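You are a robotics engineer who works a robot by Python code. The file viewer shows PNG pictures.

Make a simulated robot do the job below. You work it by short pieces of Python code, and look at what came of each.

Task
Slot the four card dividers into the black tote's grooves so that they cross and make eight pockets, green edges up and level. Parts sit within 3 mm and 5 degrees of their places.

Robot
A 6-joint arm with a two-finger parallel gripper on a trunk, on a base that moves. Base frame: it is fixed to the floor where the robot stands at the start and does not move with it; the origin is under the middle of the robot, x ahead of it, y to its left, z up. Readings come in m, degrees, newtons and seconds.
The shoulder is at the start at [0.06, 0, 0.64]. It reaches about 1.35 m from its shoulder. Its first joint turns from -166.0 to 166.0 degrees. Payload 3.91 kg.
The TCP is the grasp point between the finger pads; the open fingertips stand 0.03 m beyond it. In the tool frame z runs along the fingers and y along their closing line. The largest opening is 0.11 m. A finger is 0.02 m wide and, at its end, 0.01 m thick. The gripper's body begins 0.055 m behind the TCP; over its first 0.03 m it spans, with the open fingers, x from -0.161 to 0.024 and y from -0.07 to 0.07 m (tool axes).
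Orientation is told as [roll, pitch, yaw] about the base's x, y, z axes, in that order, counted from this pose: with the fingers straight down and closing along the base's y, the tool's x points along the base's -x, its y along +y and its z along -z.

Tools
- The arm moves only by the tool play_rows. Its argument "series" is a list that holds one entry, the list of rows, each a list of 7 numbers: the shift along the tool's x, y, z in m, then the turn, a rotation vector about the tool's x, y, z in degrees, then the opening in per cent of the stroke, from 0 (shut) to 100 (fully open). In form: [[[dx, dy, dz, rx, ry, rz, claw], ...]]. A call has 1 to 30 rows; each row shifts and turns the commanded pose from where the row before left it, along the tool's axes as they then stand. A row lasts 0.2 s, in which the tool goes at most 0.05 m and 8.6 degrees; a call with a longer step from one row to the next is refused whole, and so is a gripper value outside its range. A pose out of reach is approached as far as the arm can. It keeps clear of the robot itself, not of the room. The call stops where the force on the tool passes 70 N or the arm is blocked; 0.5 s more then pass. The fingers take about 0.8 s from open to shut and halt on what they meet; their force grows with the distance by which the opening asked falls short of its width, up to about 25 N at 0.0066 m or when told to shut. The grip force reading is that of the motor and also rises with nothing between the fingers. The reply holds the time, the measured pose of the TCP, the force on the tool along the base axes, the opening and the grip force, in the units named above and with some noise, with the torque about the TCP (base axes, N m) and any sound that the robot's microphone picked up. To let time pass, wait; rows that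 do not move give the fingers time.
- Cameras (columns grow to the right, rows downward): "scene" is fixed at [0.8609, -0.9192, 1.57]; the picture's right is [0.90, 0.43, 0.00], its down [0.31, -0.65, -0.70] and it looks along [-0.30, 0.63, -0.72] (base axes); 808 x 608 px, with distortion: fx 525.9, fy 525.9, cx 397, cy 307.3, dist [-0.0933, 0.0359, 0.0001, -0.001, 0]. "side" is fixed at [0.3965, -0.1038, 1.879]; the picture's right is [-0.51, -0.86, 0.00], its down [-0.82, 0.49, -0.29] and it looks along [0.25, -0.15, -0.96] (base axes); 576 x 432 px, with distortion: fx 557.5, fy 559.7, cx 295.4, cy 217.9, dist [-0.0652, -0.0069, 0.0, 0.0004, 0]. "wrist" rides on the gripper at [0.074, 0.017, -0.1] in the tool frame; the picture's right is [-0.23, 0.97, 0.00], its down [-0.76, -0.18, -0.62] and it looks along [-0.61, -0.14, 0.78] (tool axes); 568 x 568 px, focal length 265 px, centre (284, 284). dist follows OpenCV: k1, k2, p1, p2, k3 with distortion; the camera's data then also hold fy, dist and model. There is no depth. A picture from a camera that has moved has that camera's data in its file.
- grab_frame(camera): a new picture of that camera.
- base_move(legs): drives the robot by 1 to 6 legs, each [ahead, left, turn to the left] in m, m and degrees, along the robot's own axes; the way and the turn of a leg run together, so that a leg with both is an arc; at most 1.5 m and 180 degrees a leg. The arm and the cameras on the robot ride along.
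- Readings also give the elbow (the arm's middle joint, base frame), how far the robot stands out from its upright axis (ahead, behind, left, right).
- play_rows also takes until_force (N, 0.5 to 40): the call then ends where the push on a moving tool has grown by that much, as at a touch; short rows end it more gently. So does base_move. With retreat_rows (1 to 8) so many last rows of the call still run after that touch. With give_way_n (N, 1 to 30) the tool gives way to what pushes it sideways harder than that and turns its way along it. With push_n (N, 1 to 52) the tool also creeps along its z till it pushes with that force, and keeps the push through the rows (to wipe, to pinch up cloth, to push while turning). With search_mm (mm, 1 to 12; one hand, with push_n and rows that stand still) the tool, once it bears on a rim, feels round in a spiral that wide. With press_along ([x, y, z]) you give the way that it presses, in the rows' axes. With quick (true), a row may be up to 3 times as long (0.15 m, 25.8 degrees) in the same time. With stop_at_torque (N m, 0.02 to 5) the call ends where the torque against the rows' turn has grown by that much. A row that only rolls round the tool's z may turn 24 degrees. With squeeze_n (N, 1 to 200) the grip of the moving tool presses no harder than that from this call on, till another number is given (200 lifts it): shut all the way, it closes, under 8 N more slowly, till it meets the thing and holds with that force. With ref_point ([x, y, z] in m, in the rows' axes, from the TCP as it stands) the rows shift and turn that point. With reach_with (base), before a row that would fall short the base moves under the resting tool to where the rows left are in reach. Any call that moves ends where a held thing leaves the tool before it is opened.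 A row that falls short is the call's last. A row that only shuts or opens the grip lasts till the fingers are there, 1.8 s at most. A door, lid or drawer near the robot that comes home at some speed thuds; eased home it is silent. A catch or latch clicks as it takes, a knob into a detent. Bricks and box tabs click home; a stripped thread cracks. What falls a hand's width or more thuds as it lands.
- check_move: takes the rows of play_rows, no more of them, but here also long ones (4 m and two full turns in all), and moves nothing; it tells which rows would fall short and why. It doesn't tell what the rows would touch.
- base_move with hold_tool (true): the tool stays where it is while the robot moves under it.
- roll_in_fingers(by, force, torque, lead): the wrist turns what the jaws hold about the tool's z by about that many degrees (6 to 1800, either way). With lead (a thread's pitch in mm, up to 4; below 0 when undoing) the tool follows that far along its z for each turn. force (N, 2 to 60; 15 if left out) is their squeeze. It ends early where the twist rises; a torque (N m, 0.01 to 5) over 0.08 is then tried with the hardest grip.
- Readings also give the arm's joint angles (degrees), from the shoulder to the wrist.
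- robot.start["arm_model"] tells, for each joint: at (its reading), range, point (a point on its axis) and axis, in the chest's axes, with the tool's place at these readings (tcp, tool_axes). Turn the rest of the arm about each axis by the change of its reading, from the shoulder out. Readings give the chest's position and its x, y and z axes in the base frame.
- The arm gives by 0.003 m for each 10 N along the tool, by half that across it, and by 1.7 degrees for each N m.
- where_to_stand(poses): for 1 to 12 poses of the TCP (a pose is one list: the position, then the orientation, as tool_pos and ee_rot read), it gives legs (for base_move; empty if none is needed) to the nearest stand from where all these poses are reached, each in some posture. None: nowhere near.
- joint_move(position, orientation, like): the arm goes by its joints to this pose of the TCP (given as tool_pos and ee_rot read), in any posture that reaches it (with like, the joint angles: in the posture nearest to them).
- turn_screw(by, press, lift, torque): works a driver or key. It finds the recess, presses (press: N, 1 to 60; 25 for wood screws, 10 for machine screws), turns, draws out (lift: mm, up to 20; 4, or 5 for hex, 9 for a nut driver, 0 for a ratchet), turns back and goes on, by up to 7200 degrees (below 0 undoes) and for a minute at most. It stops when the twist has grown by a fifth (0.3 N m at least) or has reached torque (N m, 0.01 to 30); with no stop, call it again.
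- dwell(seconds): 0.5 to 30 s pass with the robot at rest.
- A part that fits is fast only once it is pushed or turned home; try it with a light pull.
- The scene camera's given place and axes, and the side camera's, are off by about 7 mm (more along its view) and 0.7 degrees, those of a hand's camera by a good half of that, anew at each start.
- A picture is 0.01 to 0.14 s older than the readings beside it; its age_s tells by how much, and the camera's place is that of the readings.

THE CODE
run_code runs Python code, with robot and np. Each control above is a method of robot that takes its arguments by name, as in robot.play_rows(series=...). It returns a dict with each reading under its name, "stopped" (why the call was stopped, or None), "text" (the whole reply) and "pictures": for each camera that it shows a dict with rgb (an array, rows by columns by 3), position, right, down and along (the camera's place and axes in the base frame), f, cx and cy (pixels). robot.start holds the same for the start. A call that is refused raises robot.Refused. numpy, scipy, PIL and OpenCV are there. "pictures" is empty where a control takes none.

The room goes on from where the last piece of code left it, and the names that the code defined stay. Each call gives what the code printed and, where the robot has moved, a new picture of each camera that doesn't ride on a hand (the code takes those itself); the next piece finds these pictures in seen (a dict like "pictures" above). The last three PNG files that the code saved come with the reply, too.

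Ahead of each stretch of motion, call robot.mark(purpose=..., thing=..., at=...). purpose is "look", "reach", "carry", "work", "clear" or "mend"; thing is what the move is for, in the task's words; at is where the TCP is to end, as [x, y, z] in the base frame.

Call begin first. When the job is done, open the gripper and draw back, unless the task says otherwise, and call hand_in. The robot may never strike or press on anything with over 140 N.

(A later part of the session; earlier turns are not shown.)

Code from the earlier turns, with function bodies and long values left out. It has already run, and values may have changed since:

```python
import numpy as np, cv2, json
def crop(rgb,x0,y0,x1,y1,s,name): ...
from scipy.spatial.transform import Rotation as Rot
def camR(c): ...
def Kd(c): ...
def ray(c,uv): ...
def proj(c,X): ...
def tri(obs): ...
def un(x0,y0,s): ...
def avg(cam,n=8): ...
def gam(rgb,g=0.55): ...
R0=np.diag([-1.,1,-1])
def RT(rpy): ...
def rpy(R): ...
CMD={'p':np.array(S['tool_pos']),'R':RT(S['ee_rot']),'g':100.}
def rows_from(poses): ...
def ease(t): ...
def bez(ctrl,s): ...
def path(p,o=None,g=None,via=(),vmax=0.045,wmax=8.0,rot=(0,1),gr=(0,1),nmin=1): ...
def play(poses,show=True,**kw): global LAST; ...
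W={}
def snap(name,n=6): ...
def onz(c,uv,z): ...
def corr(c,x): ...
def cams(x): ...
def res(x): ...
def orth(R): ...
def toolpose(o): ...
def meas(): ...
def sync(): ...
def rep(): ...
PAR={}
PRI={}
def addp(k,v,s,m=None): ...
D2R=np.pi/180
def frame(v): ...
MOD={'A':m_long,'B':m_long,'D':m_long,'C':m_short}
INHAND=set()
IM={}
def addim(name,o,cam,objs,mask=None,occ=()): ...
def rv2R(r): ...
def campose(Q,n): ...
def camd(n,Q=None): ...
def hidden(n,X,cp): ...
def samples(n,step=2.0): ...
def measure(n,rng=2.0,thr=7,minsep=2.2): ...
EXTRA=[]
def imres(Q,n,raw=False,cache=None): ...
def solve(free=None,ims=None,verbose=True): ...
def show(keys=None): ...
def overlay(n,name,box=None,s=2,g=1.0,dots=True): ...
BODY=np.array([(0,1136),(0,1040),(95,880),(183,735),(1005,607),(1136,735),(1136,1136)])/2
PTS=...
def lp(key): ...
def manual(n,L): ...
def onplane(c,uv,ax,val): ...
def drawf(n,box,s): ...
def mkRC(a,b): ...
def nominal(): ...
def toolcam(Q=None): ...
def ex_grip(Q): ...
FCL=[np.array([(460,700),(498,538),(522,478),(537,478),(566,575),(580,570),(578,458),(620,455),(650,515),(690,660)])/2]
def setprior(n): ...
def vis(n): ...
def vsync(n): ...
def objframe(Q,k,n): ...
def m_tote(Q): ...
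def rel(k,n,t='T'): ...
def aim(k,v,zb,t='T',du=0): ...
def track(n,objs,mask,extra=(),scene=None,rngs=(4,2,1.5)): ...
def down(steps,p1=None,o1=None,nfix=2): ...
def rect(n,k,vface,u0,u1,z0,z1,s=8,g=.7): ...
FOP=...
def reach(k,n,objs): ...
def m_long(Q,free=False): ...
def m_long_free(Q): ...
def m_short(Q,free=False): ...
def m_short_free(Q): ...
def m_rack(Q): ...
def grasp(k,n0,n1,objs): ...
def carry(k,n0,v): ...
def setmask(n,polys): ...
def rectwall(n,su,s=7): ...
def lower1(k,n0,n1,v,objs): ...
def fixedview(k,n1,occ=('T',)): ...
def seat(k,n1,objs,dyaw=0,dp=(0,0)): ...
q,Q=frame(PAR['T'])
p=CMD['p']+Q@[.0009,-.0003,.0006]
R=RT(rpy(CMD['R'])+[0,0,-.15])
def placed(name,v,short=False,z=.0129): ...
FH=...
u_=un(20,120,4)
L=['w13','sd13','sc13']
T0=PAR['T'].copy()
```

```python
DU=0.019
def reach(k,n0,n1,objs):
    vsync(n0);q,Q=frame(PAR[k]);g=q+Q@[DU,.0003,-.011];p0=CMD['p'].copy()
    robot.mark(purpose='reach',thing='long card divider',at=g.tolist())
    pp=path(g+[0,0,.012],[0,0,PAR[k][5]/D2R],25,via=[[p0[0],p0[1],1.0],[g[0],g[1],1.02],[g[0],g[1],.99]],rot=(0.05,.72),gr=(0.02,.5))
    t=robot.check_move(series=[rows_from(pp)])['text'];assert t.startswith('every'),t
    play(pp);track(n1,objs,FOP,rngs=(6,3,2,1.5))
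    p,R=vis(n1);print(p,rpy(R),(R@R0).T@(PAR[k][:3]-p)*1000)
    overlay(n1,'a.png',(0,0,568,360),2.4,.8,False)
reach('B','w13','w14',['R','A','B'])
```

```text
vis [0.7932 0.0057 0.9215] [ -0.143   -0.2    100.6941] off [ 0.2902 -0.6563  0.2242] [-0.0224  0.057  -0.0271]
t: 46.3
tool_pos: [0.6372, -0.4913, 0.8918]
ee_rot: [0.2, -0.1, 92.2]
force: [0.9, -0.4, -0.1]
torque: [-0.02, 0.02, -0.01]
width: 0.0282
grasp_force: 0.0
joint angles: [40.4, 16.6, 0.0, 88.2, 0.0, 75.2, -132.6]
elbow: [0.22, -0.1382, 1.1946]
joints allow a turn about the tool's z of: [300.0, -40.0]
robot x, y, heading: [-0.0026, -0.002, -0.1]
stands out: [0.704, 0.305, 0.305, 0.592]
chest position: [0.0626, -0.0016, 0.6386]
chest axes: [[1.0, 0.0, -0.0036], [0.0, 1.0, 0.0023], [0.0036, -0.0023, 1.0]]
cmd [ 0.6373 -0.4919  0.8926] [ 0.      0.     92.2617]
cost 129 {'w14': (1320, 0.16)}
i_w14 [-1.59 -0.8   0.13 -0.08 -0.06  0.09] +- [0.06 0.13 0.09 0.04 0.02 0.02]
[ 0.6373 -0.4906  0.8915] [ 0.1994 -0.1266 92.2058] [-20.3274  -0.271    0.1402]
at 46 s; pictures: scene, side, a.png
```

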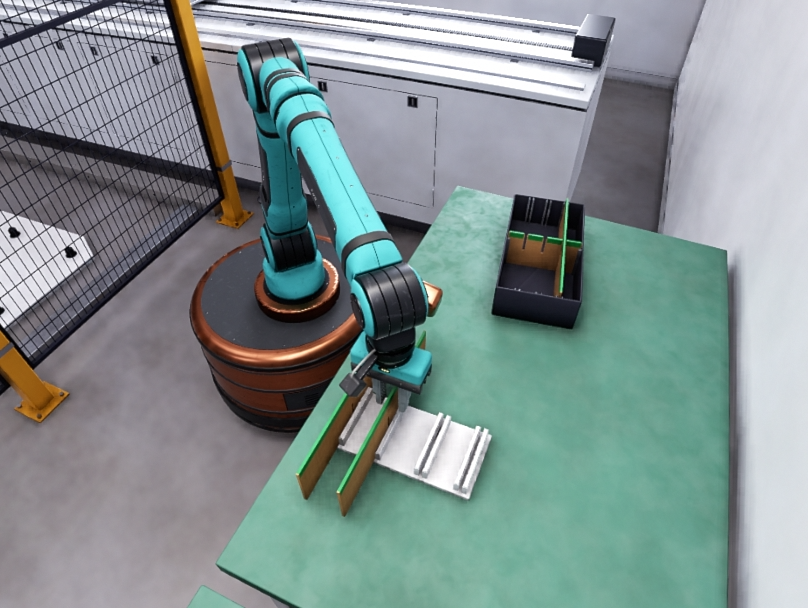

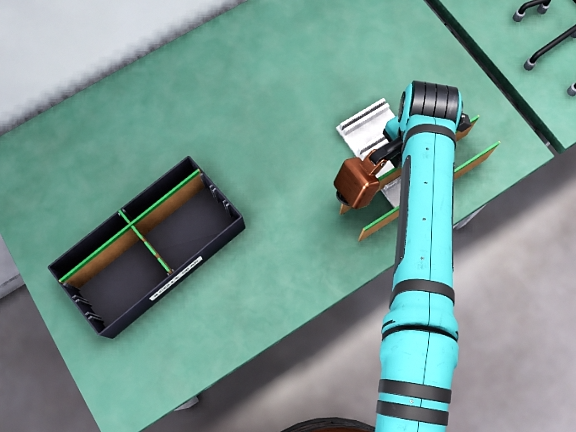

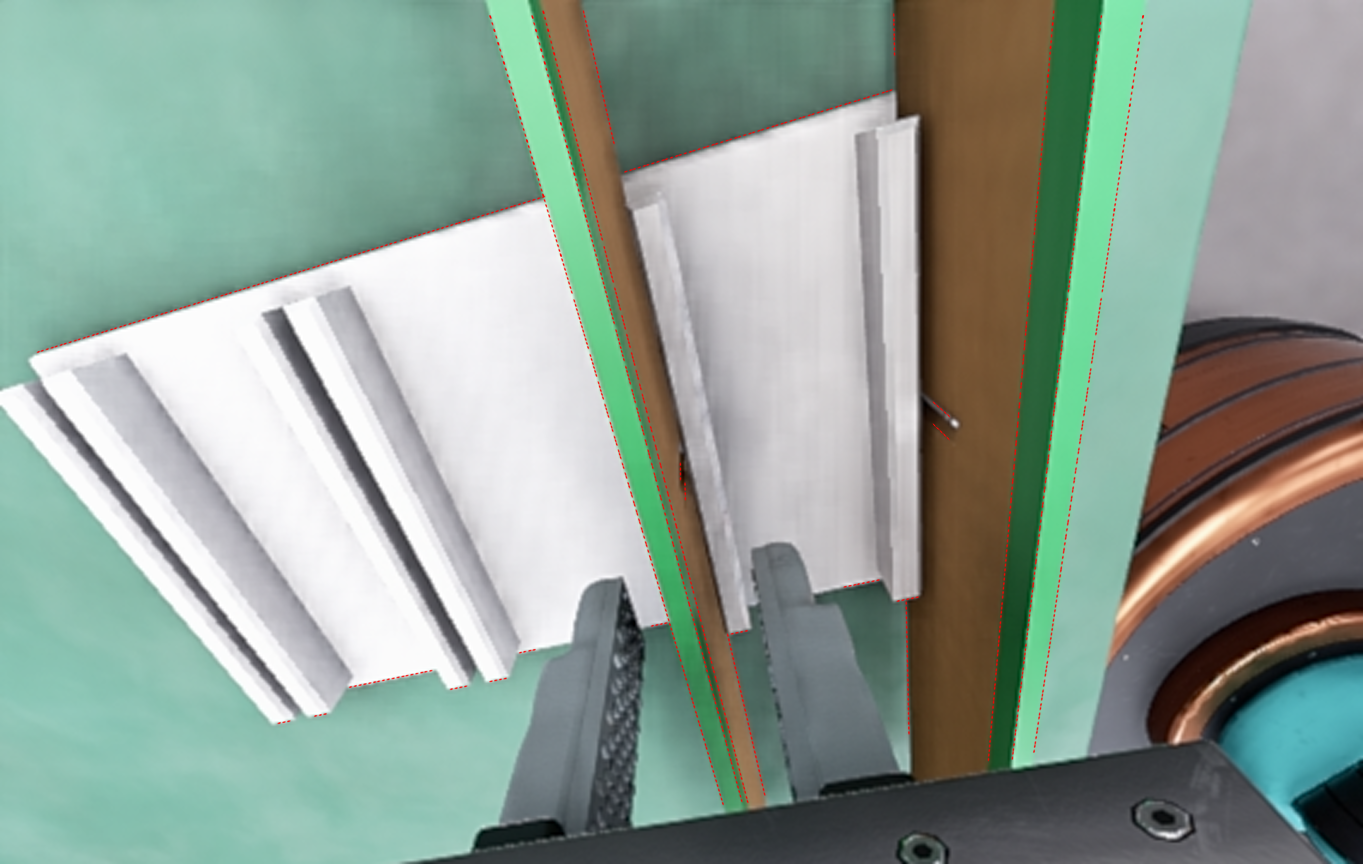

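```python
def grasp(k,n0,n1,objs):
    vsync(n0);q,Q=frame(PAR[k]);du=(Q.T@(CMD['p']-q))[0];du=np.clip(du,.018,.021);g=q+Q@[du,.0003,-.011]
    robot.mark(purpose='reach',thing='long card divider',at=g.tolist())
    o_=rpy(CMD['R']);o_=(o_+[0,0,PAR[k][5]/D2R])/2
    pp=path(g,o_,14,nmin=3);pp+=[(pp[-1][0],pp[-1][1],0.)]
    play(pp)
    h='h'+k;addp(h,[-du,-.0003,.011,.03*D2R,0,0],[.002,.0003,.002,.2*D2R,.5*D2R,.1*D2R]);MOD[h]=m_long_free;INHAND.add(h)
    snap(n1);addim(n1,W[n1],'wrist',objs,[BODY]+FCL,occ=[h]);setprior(n1);PAR['i_'+n1]=PRI['i_'+n1][0].copy()
    for rng in (5,3,2,1.5): measure(n1,rng);solve(['i_'+n1],[n1],rng==1.5)
    show(['i_'+n1])
    p,R=vis(n1);Ry=R@R0;v=np.r_[Ry.T@(q-p),Rot.from_matrix(Ry.T@Q).as_euler('xyz')];print('in hand from rack',v[:3]*1000,v[3:]/D2R)
    for i in (0,2,4): PAR[h][i]=v[i];PRI[h][0][i]=v[i]
    def link(Q_):
        a,A=objframe(Q_,h,n1);b,B=frame(Q_[k]);d=B.T@(a-b)
        return np.array([d[0]/.0002,d[2]/.0002,(B.T@A)[2,0]/(.05*D2R)])
    EXTRA.append(link)
    overlay(n1,'a.png',(0,0,568,360),2.4,.8,False)
# unoccluded fixed views of the tote
addim('sd14',avg('side'),'side',['T','pD','pC2']);addim('sc14',avg('scene'),'scene',['T','pD','pC2'])
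grasp('B','w14','w15',['R','A'])
```

```text
vis [ 0.6373 -0.4906  0.8915] [ 0.1994 -0.1266 92.2058] off [ 0.0062  1.3327 -1.0887] [ 0.1994 -0.1266 -0.0559]
t: 47.8
tool_pos: [0.6372, -0.4892, 0.8817]
ee_rot: [0.1, 0.2, 92.3]
force: [1.0, -0.2, 0.3]
torque: [-0.01, 0.01, -0.01]
width: 0.0034
grasp_force: 25.4
joint angles: [40.3, 16.6, 0.0, 89.3, -0.2, 73.9, -132.4]
elbow: [0.2232, -0.1382, 1.1948]
joints allow a turn about the tool's z of: [300.0, -40.0]
robot x, y, heading: [-0.0026, -0.002, -0.1]
stands out: [0.704, 0.305, 0.305, 0.59]
chest position: [0.0626, -0.0015, 0.6386]
chest axes: [[1.0, 0.0, -0.0036], [0.0, 1.0, 0.0022], [0.0036, -0.0022, 1.0]]
cmd [ 0.6373 -0.4906  0.8806] [ 0.0997 -0.0633 92.2338]
cost 61 {'w15': (776, 0.11)}
i_w15 [-0.97  0.07 -0.4   0.   -0.01  0.13] +- [0.11 0.15 0.08 0.04 0.03 0.02]
in hand from rack [-21.6096   0.1091   9.4882] [-0.1147 -0.2091  0.0195]
at 48 s; pictures: scene, side, a.png
```

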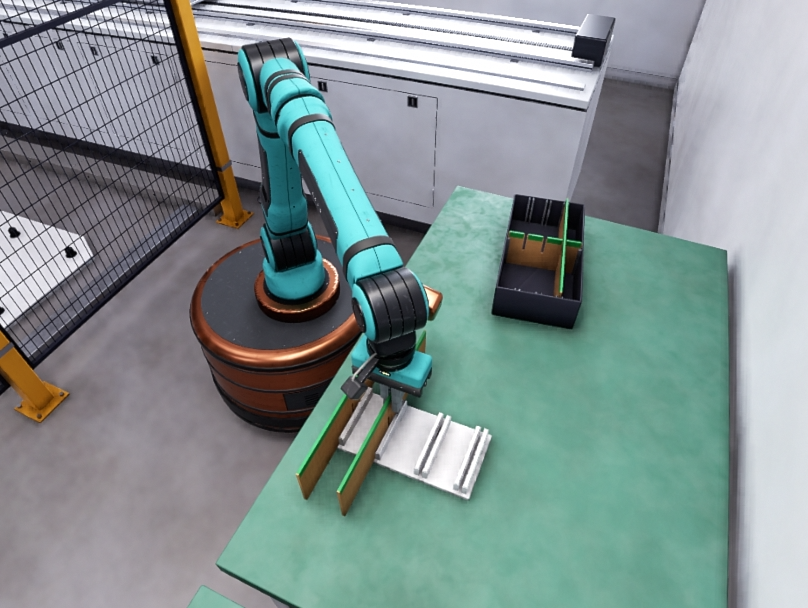

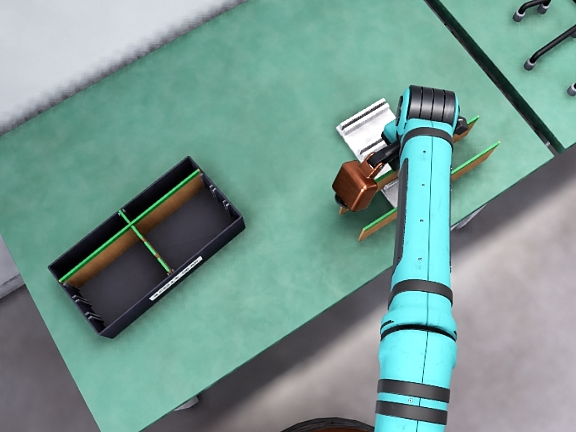

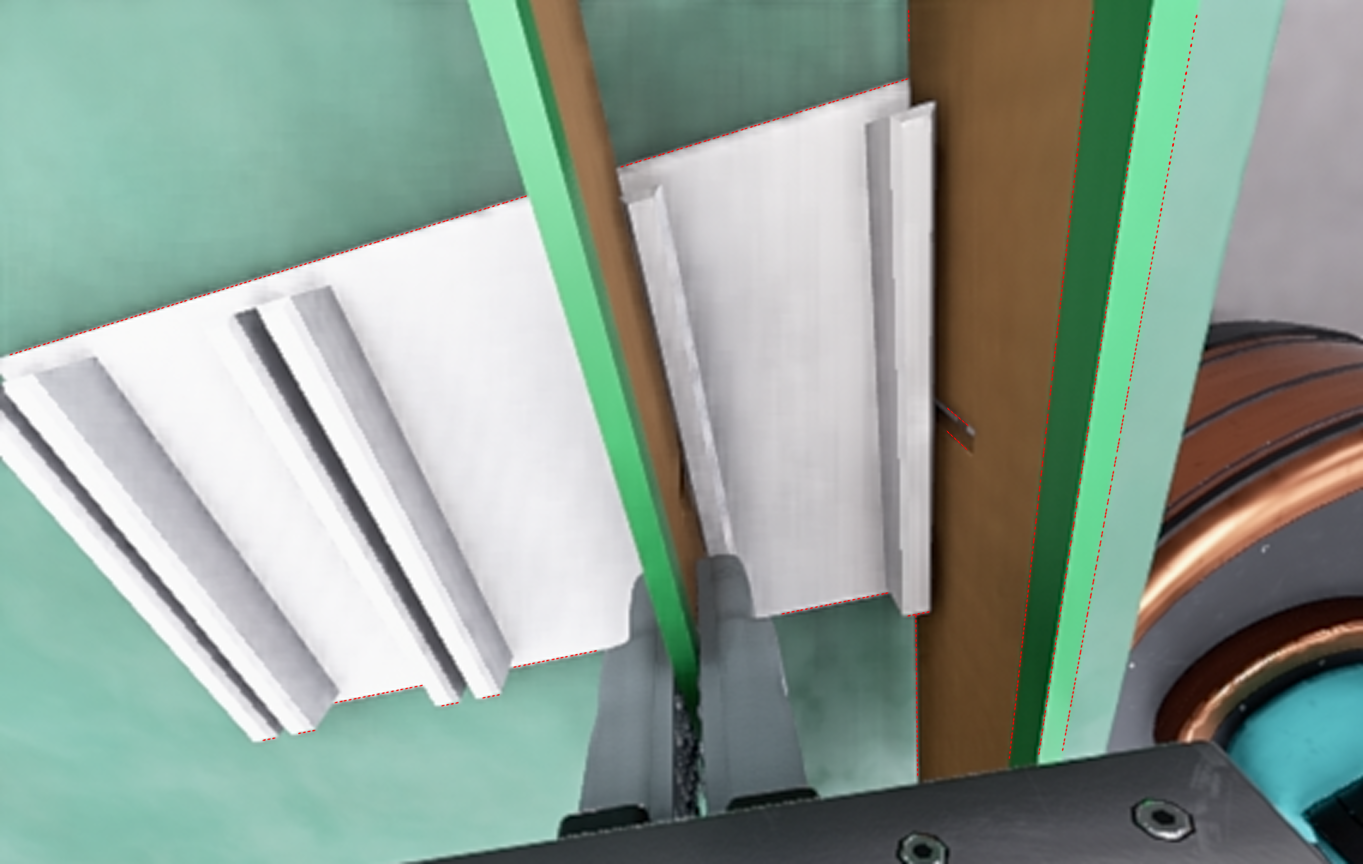

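```python
carry('B','w15',0.0)
track('w16',['T','pC2','pD','hB'],FCL,rngs=(5,3,2,1.5));rel('hB','w16')
overlay('w16','a.png',(0,0,568,360),2.4,.6,False)
fixedview('B','w16')
```

```text
vis [ 0.6376 -0.4894  0.882 ] [ 0.1692  0.2273 92.2429] off [0.3491 1.2621 1.432 ] [0.0695 0.2906 0.0091]
[(np.float64(-0.489), np.float64(0.886)), (np.float64(-0.489), np.float64(0.897)), (np.float64(-0.488), np.float64(0.916)), (np.float64(-0.484), np.float64(0.939)), (np.float64(-0.471), np.float64(0.964)), (np.float64(-0.445), np.float64(0.985)), (np.float64(-0.411), np.float64(0.998)), (np.float64(-0.373), np.float64(1.006)), (np.float64(-0.333), np.float64(1.011)), (np.float64(-0.291), np.float64(1.014)), (np.float64(-0.249), np.float64(1.016)), (np.float64(-0.207), np.float64(1.016)), (np.float64(-0.167), np.float64(1.014)), (np.float64(-0.128), np.float64(1.012)), (np.float64(-0.092), np.float64(1.009)), (np.float64(-0.059), np.float64(1.006)), (np.float64(-0.031), np.float64(1.002)), (np.float64(-0.008), np.float64(0.998)), (np.float64(0.009), np.float64(0.993)), (np.float64(0.018), np.float64(0.987)), (np.float64(0.02), np.float64(0.984))]
t: 53.1
tool_pos: [0.7495, 0.0191, 0.9857]
ee_rot: [-0.4, 0.1, 100.4]
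force: [0.7, 0.8, -0.3]
torque: [0.02, -0.03, 0.03]
width: 0.0034
grasp_force: 24.9
joint angles: [-1.6, 8.8, 0.0, 88.7, -0.1, 81.9, -98.7]
elbow: [0.1956, 0.0047, 1.2183]
joints allow a turn about the tool's z of: [270.0, -70.0]
robot x, y, heading: [-0.0026, -0.002, -0.1]
stands out: [0.809, 0.305, 0.305, 0.305]
chest position: [0.0622, -0.0015, 0.6391]
chest axes: [[1.0, 0.0, -0.0038], [0.0, 1.0, -0.0001], [0.0038, 0.0001, 1.0]]
cmd [0.7501 0.0202 0.9837] [ -0.0591   0.2144 100.6688]
cost 326 {'w16': (1594, 0.26)}
i_w16 [ 0.2  -2.79 -1.45 -0.25 -0.02  0.04] +- [0.17 0.13 0.11 0.03 0.04 0.03]
hB in T [ -2.92   1.5  118.71] [-0.37 -0.24 -0.2 ]
  bottom corner [-162.93    1.5    33.26]
  bottom corner [157.8    0.4   34.63]
at 53 s; pictures: scene, side, a.png, b.png, c.png
```

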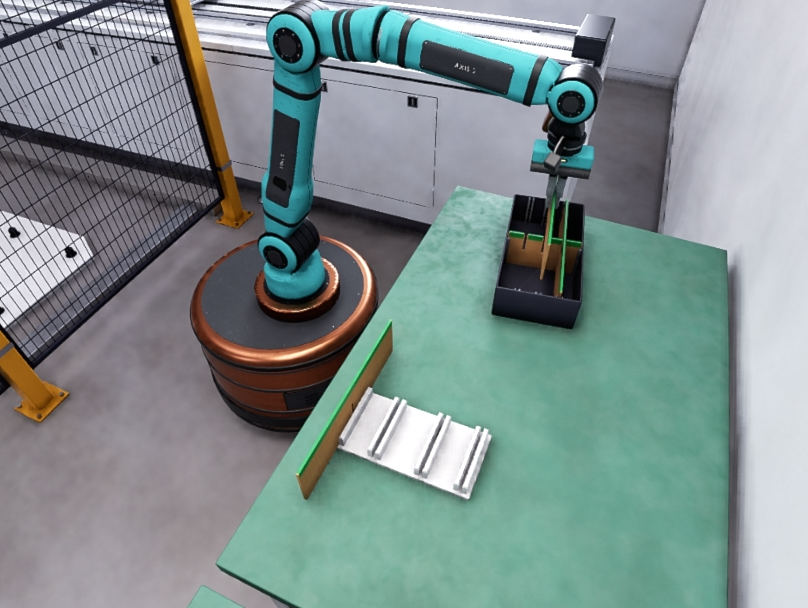

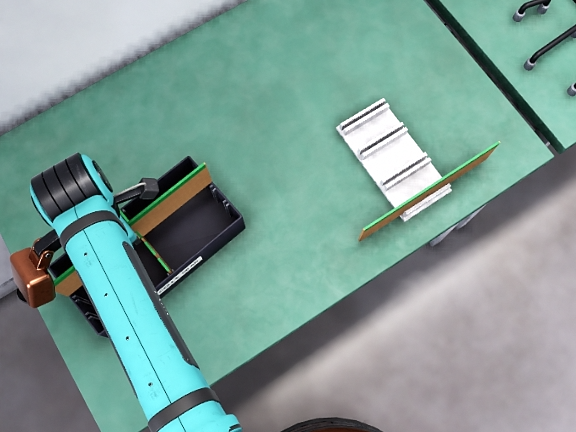

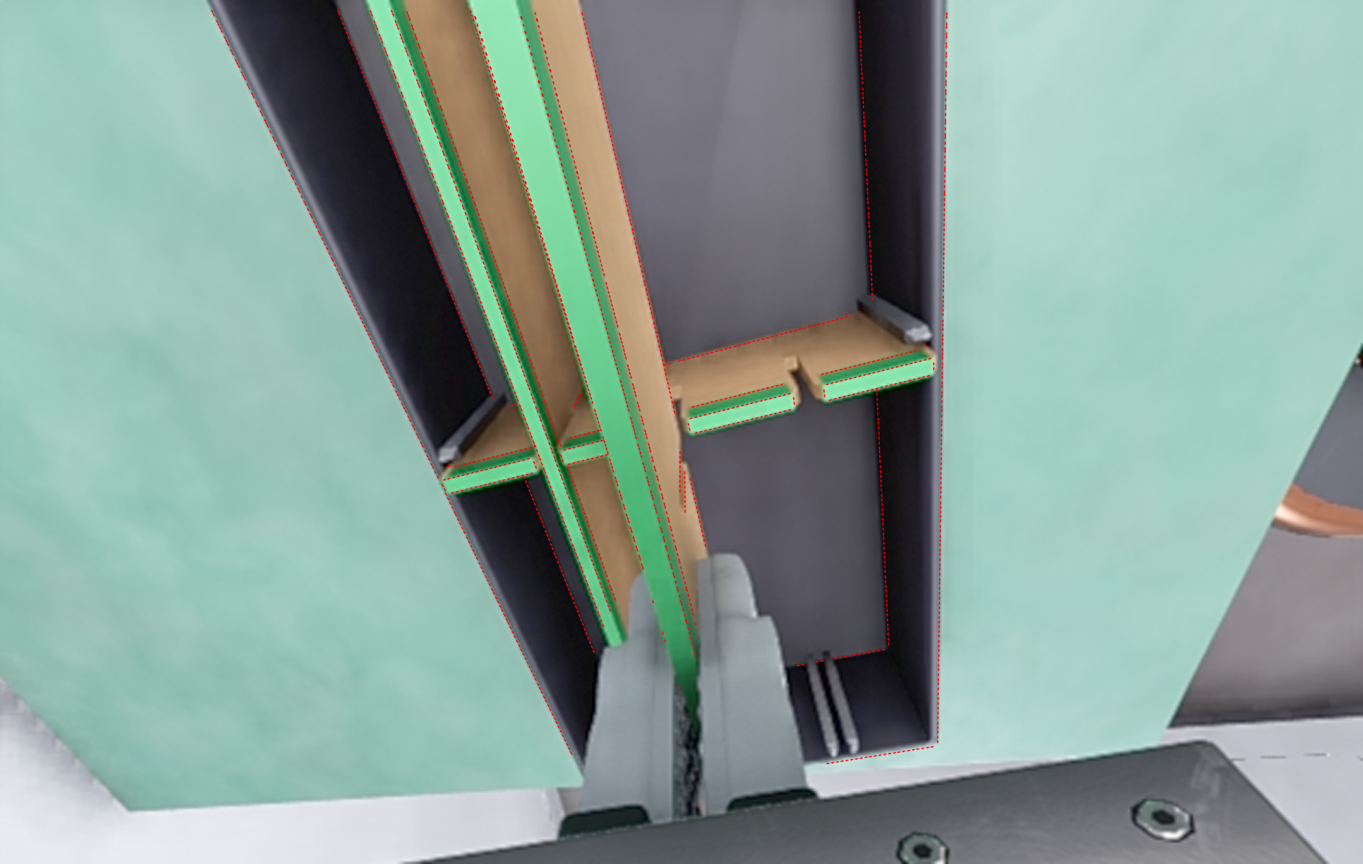

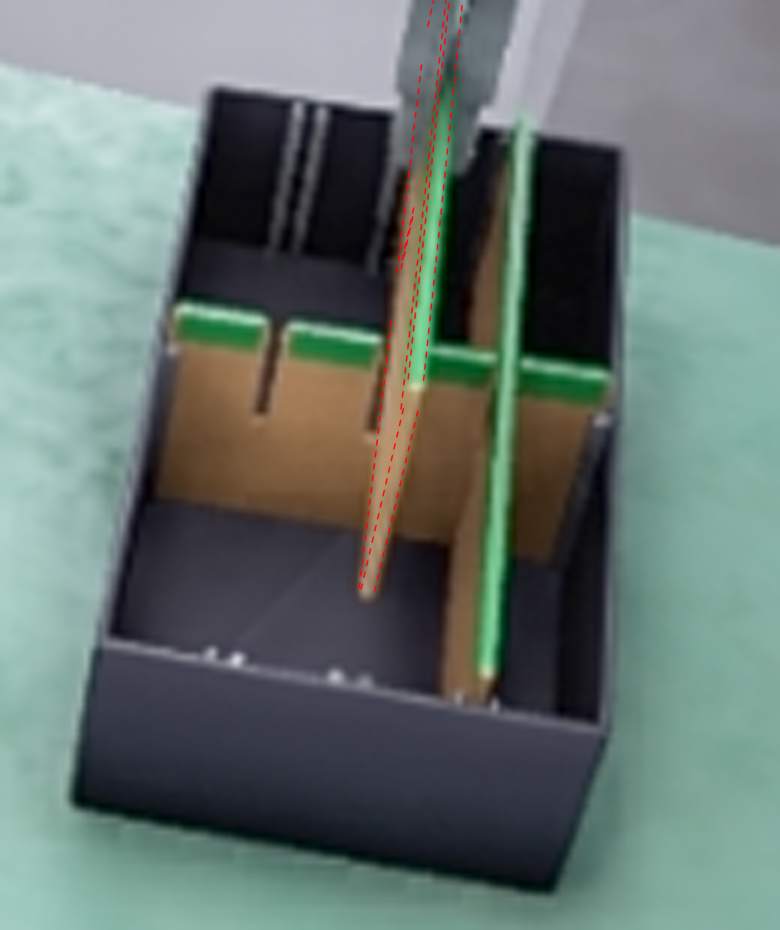

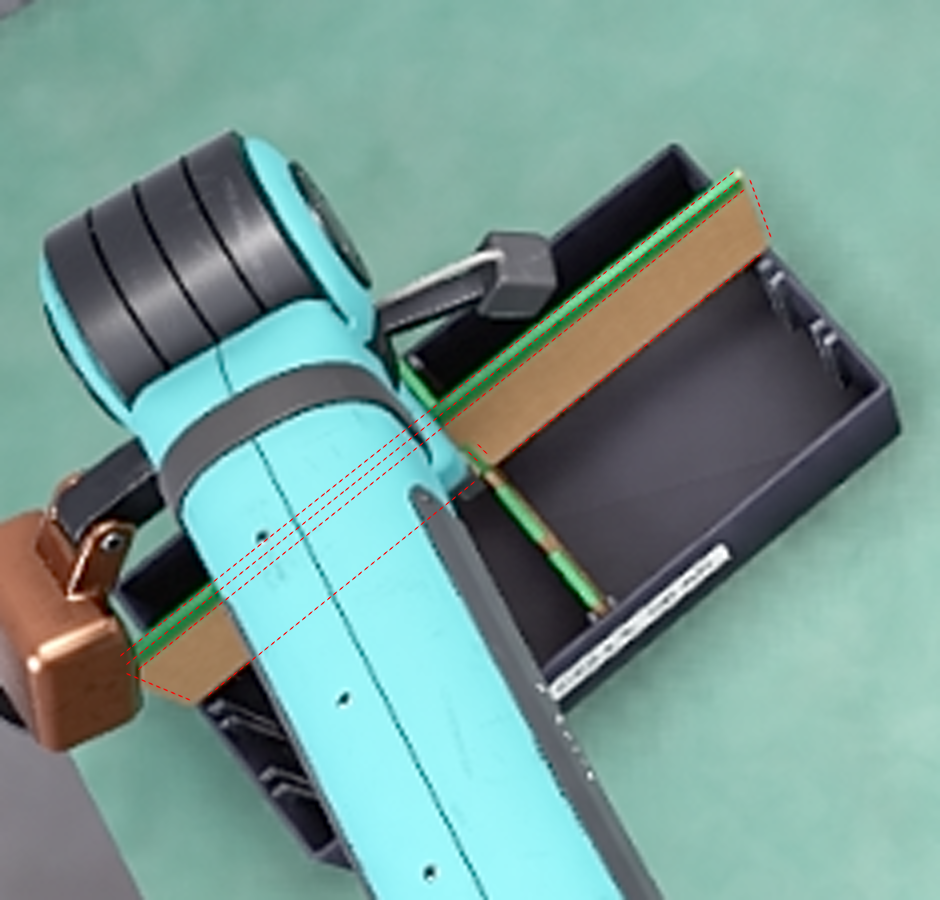

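```python
def onfloor(name):
    EXTRA.append(lambda Q:np.array([(Q[name][2]-Q['H'][0]-(Q['T'][2]-Q['Th'][0]+Q['tf'][0]))/.00015,Q[name][4]/(.03*D2R)]))
onfloor('pC2')
def armmask(n,hand):
    # keep only the stretches of the held card that the arm leaves free in the side view
    pass
u_=un(20,120,4)
o=avg('side');o['hand']='w16';addim('sd16',o,'side',['hB'],[[u_(*q) for q in [(190,540),(420,380),(500,470),(480,520),(250,690)]],[u_(*q) for q in [(60,600),(135,620),(148,680),(120,740)]]],occ=['T'])
o=avg('scene');o['hand']='w16';addim('sc16',o,'scene',['hB'],[[(530,130),(620,130),(620,212),(530,212)]],occ=['T'])
for n in ('w16','w13'): PAR['i_'+n]=PRI['i_'+n][0].copy()
PAR['pC2']=PAR['pC'].copy()
L=['w13','sd13','sc13','sd14','sc14','w16','sd16','sc16']
for rng in (3,2,1.5,1.5):
    for n in L: measure(n,rng if n[0]=='w' else 1.5)
    solve(['i_w13','i_w16','pD','pC2','hB'],L)
show(['i_w13','i_w16','hB']);rel('hB','w16');rel('pC2','w16');rel('pD','w16')
for it in range(2):
    for n in IM: measure(n,1.5)
    solve(ims=[n for n in IM if n!='w12'])
show(['c_wrist','T','i_w13','i_w16','hB']);rel('hB','w16');rel('pC2','w16');rel('pD','w16')
overlay('w16','a.png',(150,90,420,340),5,.6,False);overlay('sd16','c.png',(20,120,255,345),5,.7,False)
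```

```text
cost 1102 {'w13': (1155, 0.23), 'sd13': (356, 0.08), 'sc13': (286, 0.19), 'sd14': (692, 0.09), 'sc14': (338, 0.18), 'w16': (1705, 0.18), 'sd16': (226, 0.07), 'sc16': (46, 0.09)}
cost 991 {'w13': (1027, 0.23), 'sd13': (317, 0.08), 'sc13': (251, 0.23), 'sd14': (623, 0.08), 'sc14': (298, 0.21), 'w16': (1662, 0.17), 'sd16': (226, 0.07), 'sc16': (46, 0.09)}
cost 925 {'w13': (954, 0.23), 'sd13': (336, 0.08), 'sc13': (250, 0.25), 'sd14': (661, 0.09), 'sc14': (302, 0.22), 'w16': (1622, 0.17), 'sd16': (226, 0.07), 'sc16': (46, 0.08)}
cost 983 {'w13': (1070, 0.21), 'sd13': (333, 0.09), 'sc13': (276, 0.22), 'sd14': (664, 0.08), 'sc14': (329, 0.2), 'w16': (1669, 0.17), 'sd16': (227, 0.08), 'sc16': (46, 0.09)}
i_w13 [-0.02  1.15  1.24  0.17  0.06 -0.  ] +- [0.14 0.13 0.12 0.04 0.04 0.03]
i_w16 [ 0.39 -0.87 -0.04 -0.09  0.03  0.05] +- [0.12 0.15 0.12 0.03 0.03 0.03]
hB [-21.42  -0.45   9.74   0.06  -0.23  -0.02] +- [0.14 0.04 0.16 0.03 0.05 0.03]
hB in T [ -0.59   1.14 118.89] [-0.26 -0.12 -0.19]
  bottom corner [-160.78    1.3    33.8 ]
  bottom corner [159.95   0.22  34.46]
pC2 in T [ 1.    0.15 12.69] [  0.18   0.04 -89.83]
  bottom corner [  1.03  77.17 -72.03]
  bottom corner [  1.5  -76.75 -72.12]
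pD in T [  0.57 -40.11  12.44] [-0.19 -0.35  0.24]
  bottom corner [-159.28  -41.07  -73.3 ]
  bottom corner [161.45 -39.72 -71.35]
cost 2804 {'sc0': (1001, 0.14), 'sd0': (744, 0.09), 'w0': (269, 0.09), 'w1': (1844, 0.13), 'w2': (1706, 0.11), 'w3': (1234, 0.11), 'w4': (1299, 0.11), 'sc4': (254, 0.15), 'w5': (1236, 0.09), 'w6': (977, 0.12), 'w7': (1190, 0.13), 'w8': (769, 0.17), 'w9': (288, 0.2), 'w10': (1162, 0.13), 'sc10': (49, 0.1), 'sd10': (201, 0.07), 'w11': (1279, 0.13), 'w13': (1105, 0.16), 'sd13': (327, 0.08), 'sc13': (275, 0.19), 'w14': (1311, 0.13), 'sd14': (649, 0.09), 'sc14': (328, 0.17), 'w15': (776, 0.1), 'w16': (1678, 0.18), 'sd16': (227, 0.06), 'sc16': (46, 0.09)}
cost 2771 {'sc0': (1005, 0.14), 'sd0': (762, 0.09), 'w0': (269, 0.09), 'w1': (1844, 0.13), 'w2': (1708, 0.11), 'w3': (1225, 0.11), 'w4': (1296, 0.11), 'sc4': (253, 0.16), 'w5': (1244, 0.1), 'w6': (924, 0.12), 'w7': (1187, 0.13), 'w8': (767, 0.17), 'w9': (289, 0.19), 'w10': (1168, 0.13), 'sc10': (49, 0.08), 'sd10': (202, 0.06), 'w11': (1290, 0.13), 'w13': (1049, 0.18), 'sd13': (337, 0.09), 'sc13': (253, 0.21), 'w14': (1321, 0.13), 'sd14': (672, 0.1), 'sc14': (306, 0.19), 'w15': (774, 0.09), 'w16': (1625, 0.17), 'sd16': (228, 0.07), 'sc16': (46, 0.09)}
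c_wrist [-3.47 -1.74 -0.21  0.46  0.03  0.1 ] +- [0.1  0.48 0.63 0.02 0.03 0.03]
T [754.59  -1.18 876.6    0.01  -0.03 100.6 ] +- [0.24 0.26 0.76 0.02 0.02 0.04]
i_w13 [0.04 0.64 1.07 0.05 0.04 0.05] +- [0.26 0.26 0.25 0.04 0.04 0.03]
i_w16 [ 0.41 -0.98 -0.08 -0.04 -0.04  0.05] +- [0.26 0.28 0.25 0.04 0.03 0.03]
hB [-21.49  -0.41   9.77   0.1   -0.23  -0.05] +- [0.28 0.1  0.76 0.04 0.06 0.04]
hB in T [ -0.52   1.32 118.78] [-0.31 -0.03 -0.2 ]
  bottom corner [-160.94    1.44   34.11]
  bottom corner [159.98   0.3   34.29]
pC2 in T [ 0.89  0.13 12.99] [  0.81  -0.02 -89.85]
  bottom corner [  1.89  77.01 -71.62]
  bottom corner [  2.29 -76.82 -71.56]
pD in T [ -0.05 -39.78  13.29] [-0.01 -0.4   0.27]
  bottom corner [-159.92  -40.54  -72.4 ]
  bottom corner [160.99 -39.03 -70.17]
at 53 s; pictures: a.png, c.png
```

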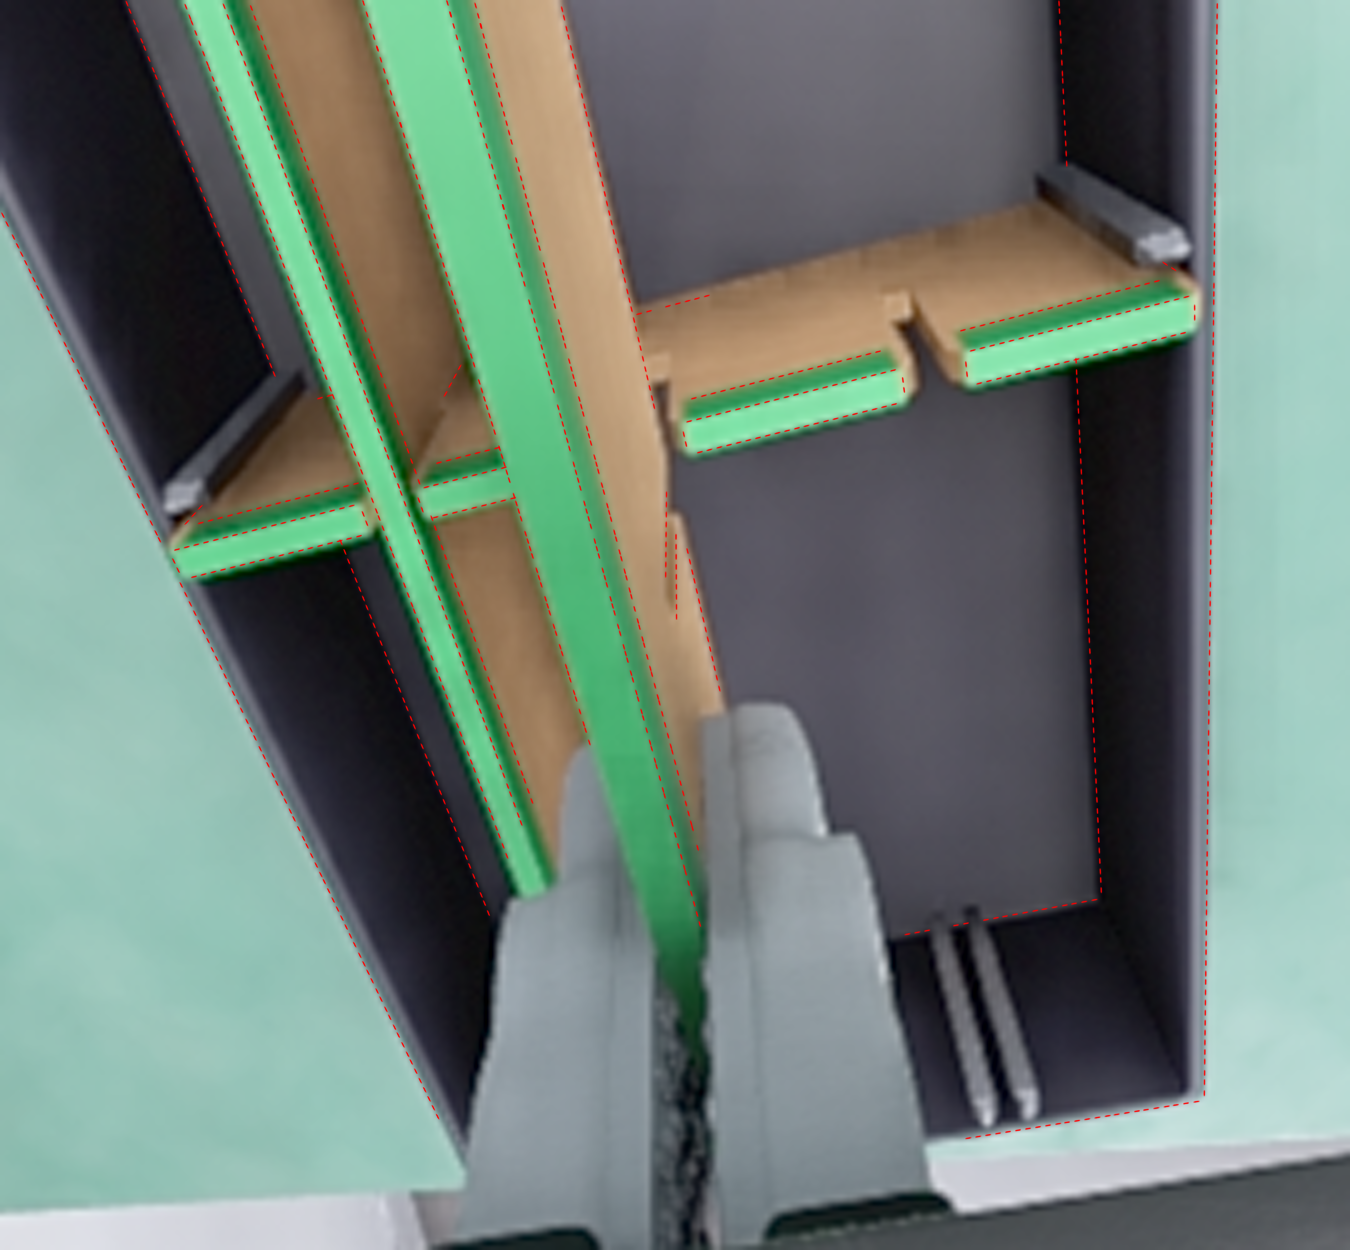

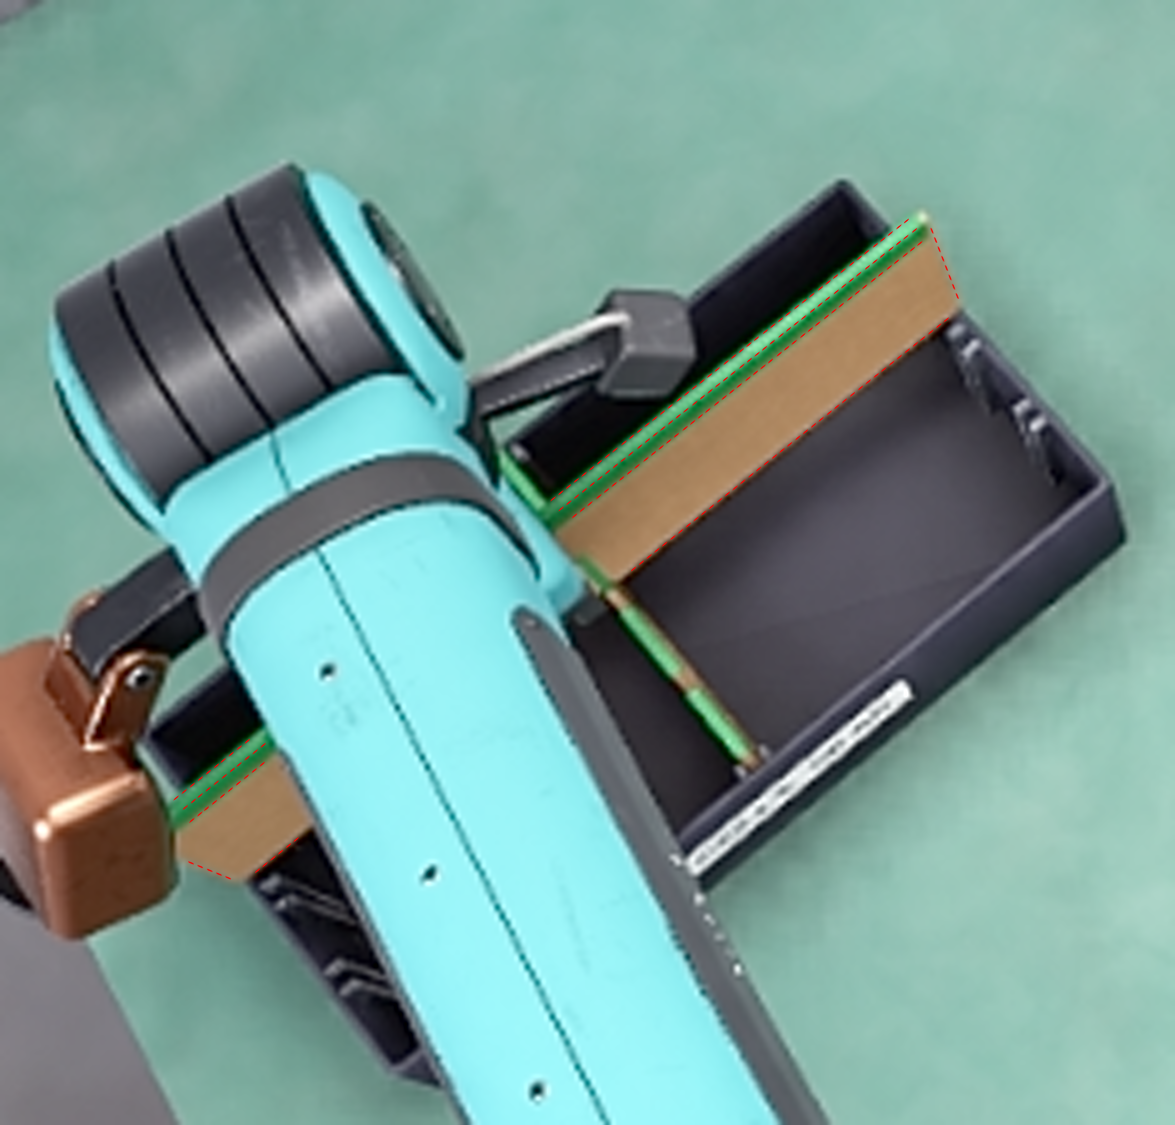

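```python
m_tote1=m_tote
def m_tote2(Q):
    E,B=m_tote1(Q);lo,hi=B[0];B[0]=(lo,(hi[0],hi[1],hi[2]-.003));return E,B
MOD['T']=MOD['T0']=m_tote2
PAR['T0']=T0.copy();PRI['T0']=PRI['T']
del IM['w12']
oldims=['sc0','sd0','w4','sc4','w5','w6','w7','w10','sc10','sd10','w11']
for n in oldims:
    IM[n]['objs']=['T0' if k=='T' else k for k in IM[n]['objs']]
PTS[:]=[x for x in PTS if x[1]!='T']
EXTRA[2]=lambda Q:np.r_[(Q['R'][2]+Q['H'][0]-Q['zr'][0])/.0001,(frame(Q['R'])[1].T@(Q['C'][:3]-Q['R'][:3]))[1]/.0002,(Q['pC'][2]-Q['H'][0]-(Q['T0'][2]-Q['Th'][0]+Q['tf'][0]))/.0002,(Q['T']-Q['T0'])/np.array([.001,.001,.00003,.005*D2R,.005*D2R,.3*D2R])]
q,Q=frame(PAR['T']);PAR['pC2']=np.r_[q+Q@[0.0003,0,.0128],0,0,PAR['T'][5]-90*D2R]
for it in range(4):
    for n in IM: measure(n,2 if it<2 and n in('w13','w16') else 1.5)
    solve(verbose=it==3)
show(['c_wrist','T0','T','Tl','tw','tf','Th','i_w13','i_w16','hB']);rel('hB','w16');rel('pC2','w16');rel('pD','w16');rel('pC','w7','T0')
overlay('w16','a.png',(150,90,420,340),5,.6,False);overlay('w13','b.png',(200,100,568,350),3.6,.6,False)
```

```text
cost 2818 {'sc0': (1007, 0.13), 'sd0': (759, 0.08), 'w0': (269, 0.1), 'w1': (1844, 0.13), 'w2': (1709, 0.11), 'w3': (1224, 0.11), 'w4': (1297, 0.11), 'sc4': (254, 0.15), 'w5': (1242, 0.09), 'w6': (989, 0.12), 'w7': (1186, 0.13), 'w8': (768, 0.17), 'w9': (287, 0.19), 'w10': (1171, 0.13), 'sc10': (49, 0.08), 'sd10': (202, 0.06), 'w11': (1291, 0.13), 'w13': (1193, 0.18), 'sd13': (358, 0.1), 'sc13': (285, 0.17), 'w14': (1321, 0.13), 'sd14': (687, 0.11), 'sc14': (336, 0.16), 'w15': (773, 0.1), 'w16': (1642, 0.19), 'sd16': (228, 0.06), 'sc16': (46, 0.11)}
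c_wrist [-3.47 -1.75 -0.26  0.47  0.02  0.09] +- [0.1  0.48 0.63 0.02 0.03 0.03]
T0 [754.53  -1.12 876.57   0.01  -0.02 100.62] +- [0.24 0.26 0.76 0.02 0.02 0.04]
T [754.76  -1.26 876.56   0.01  -0.02 100.53] +- [0.25 0.27 0.76 0.02 0.02 0.04]
Tl [329.63] +- [0.26]
tw [4.] +- [0.04]
tf [4.69] +- [0.18]
Th [76.31] +- [0.17]
i_w13 [-0.05  0.93  0.93  0.17 -0.01 -0.02] +- [0.27 0.26 0.25 0.04 0.04 0.03]
i_w16 [ 0.33 -1.29 -0.17 -0.1  -0.04  0.04] +- [0.26 0.28 0.25 0.04 0.03 0.03]
hB [-21.51  -0.4    9.79   0.1   -0.22  -0.04] +- [0.28 0.1  0.76 0.04 0.06 0.04]
hB in T [ -0.66   1.42 118.79] [-0.33 -0.09 -0.12]
  bottom corner [-160.98    1.26   33.97]
  bottom corner [159.92   0.61  34.45]
pC2 in T [ 0.89  0.14 12.97] [  0.16  -0.03 -89.74]
  bottom corner [  0.78  77.04 -71.65]
  bottom corner [  1.49 -76.84 -71.58]
pD in T [  0.26 -39.98  12.51] [ 0.02 -0.37  0.33]
  bottom corner [-159.65  -40.87  -73.1 ]
  bottom corner [161.24 -39.04 -71.05]
pC in T0 [ 0.46  0.79 13.01] [  0.02  -0.01 -89.9 ]
  bottom corner [  0.36  77.72 -71.58]
  bottom corner [  0.63 -76.16 -71.57]
at 53 s; pictures: a.png, b.png
```

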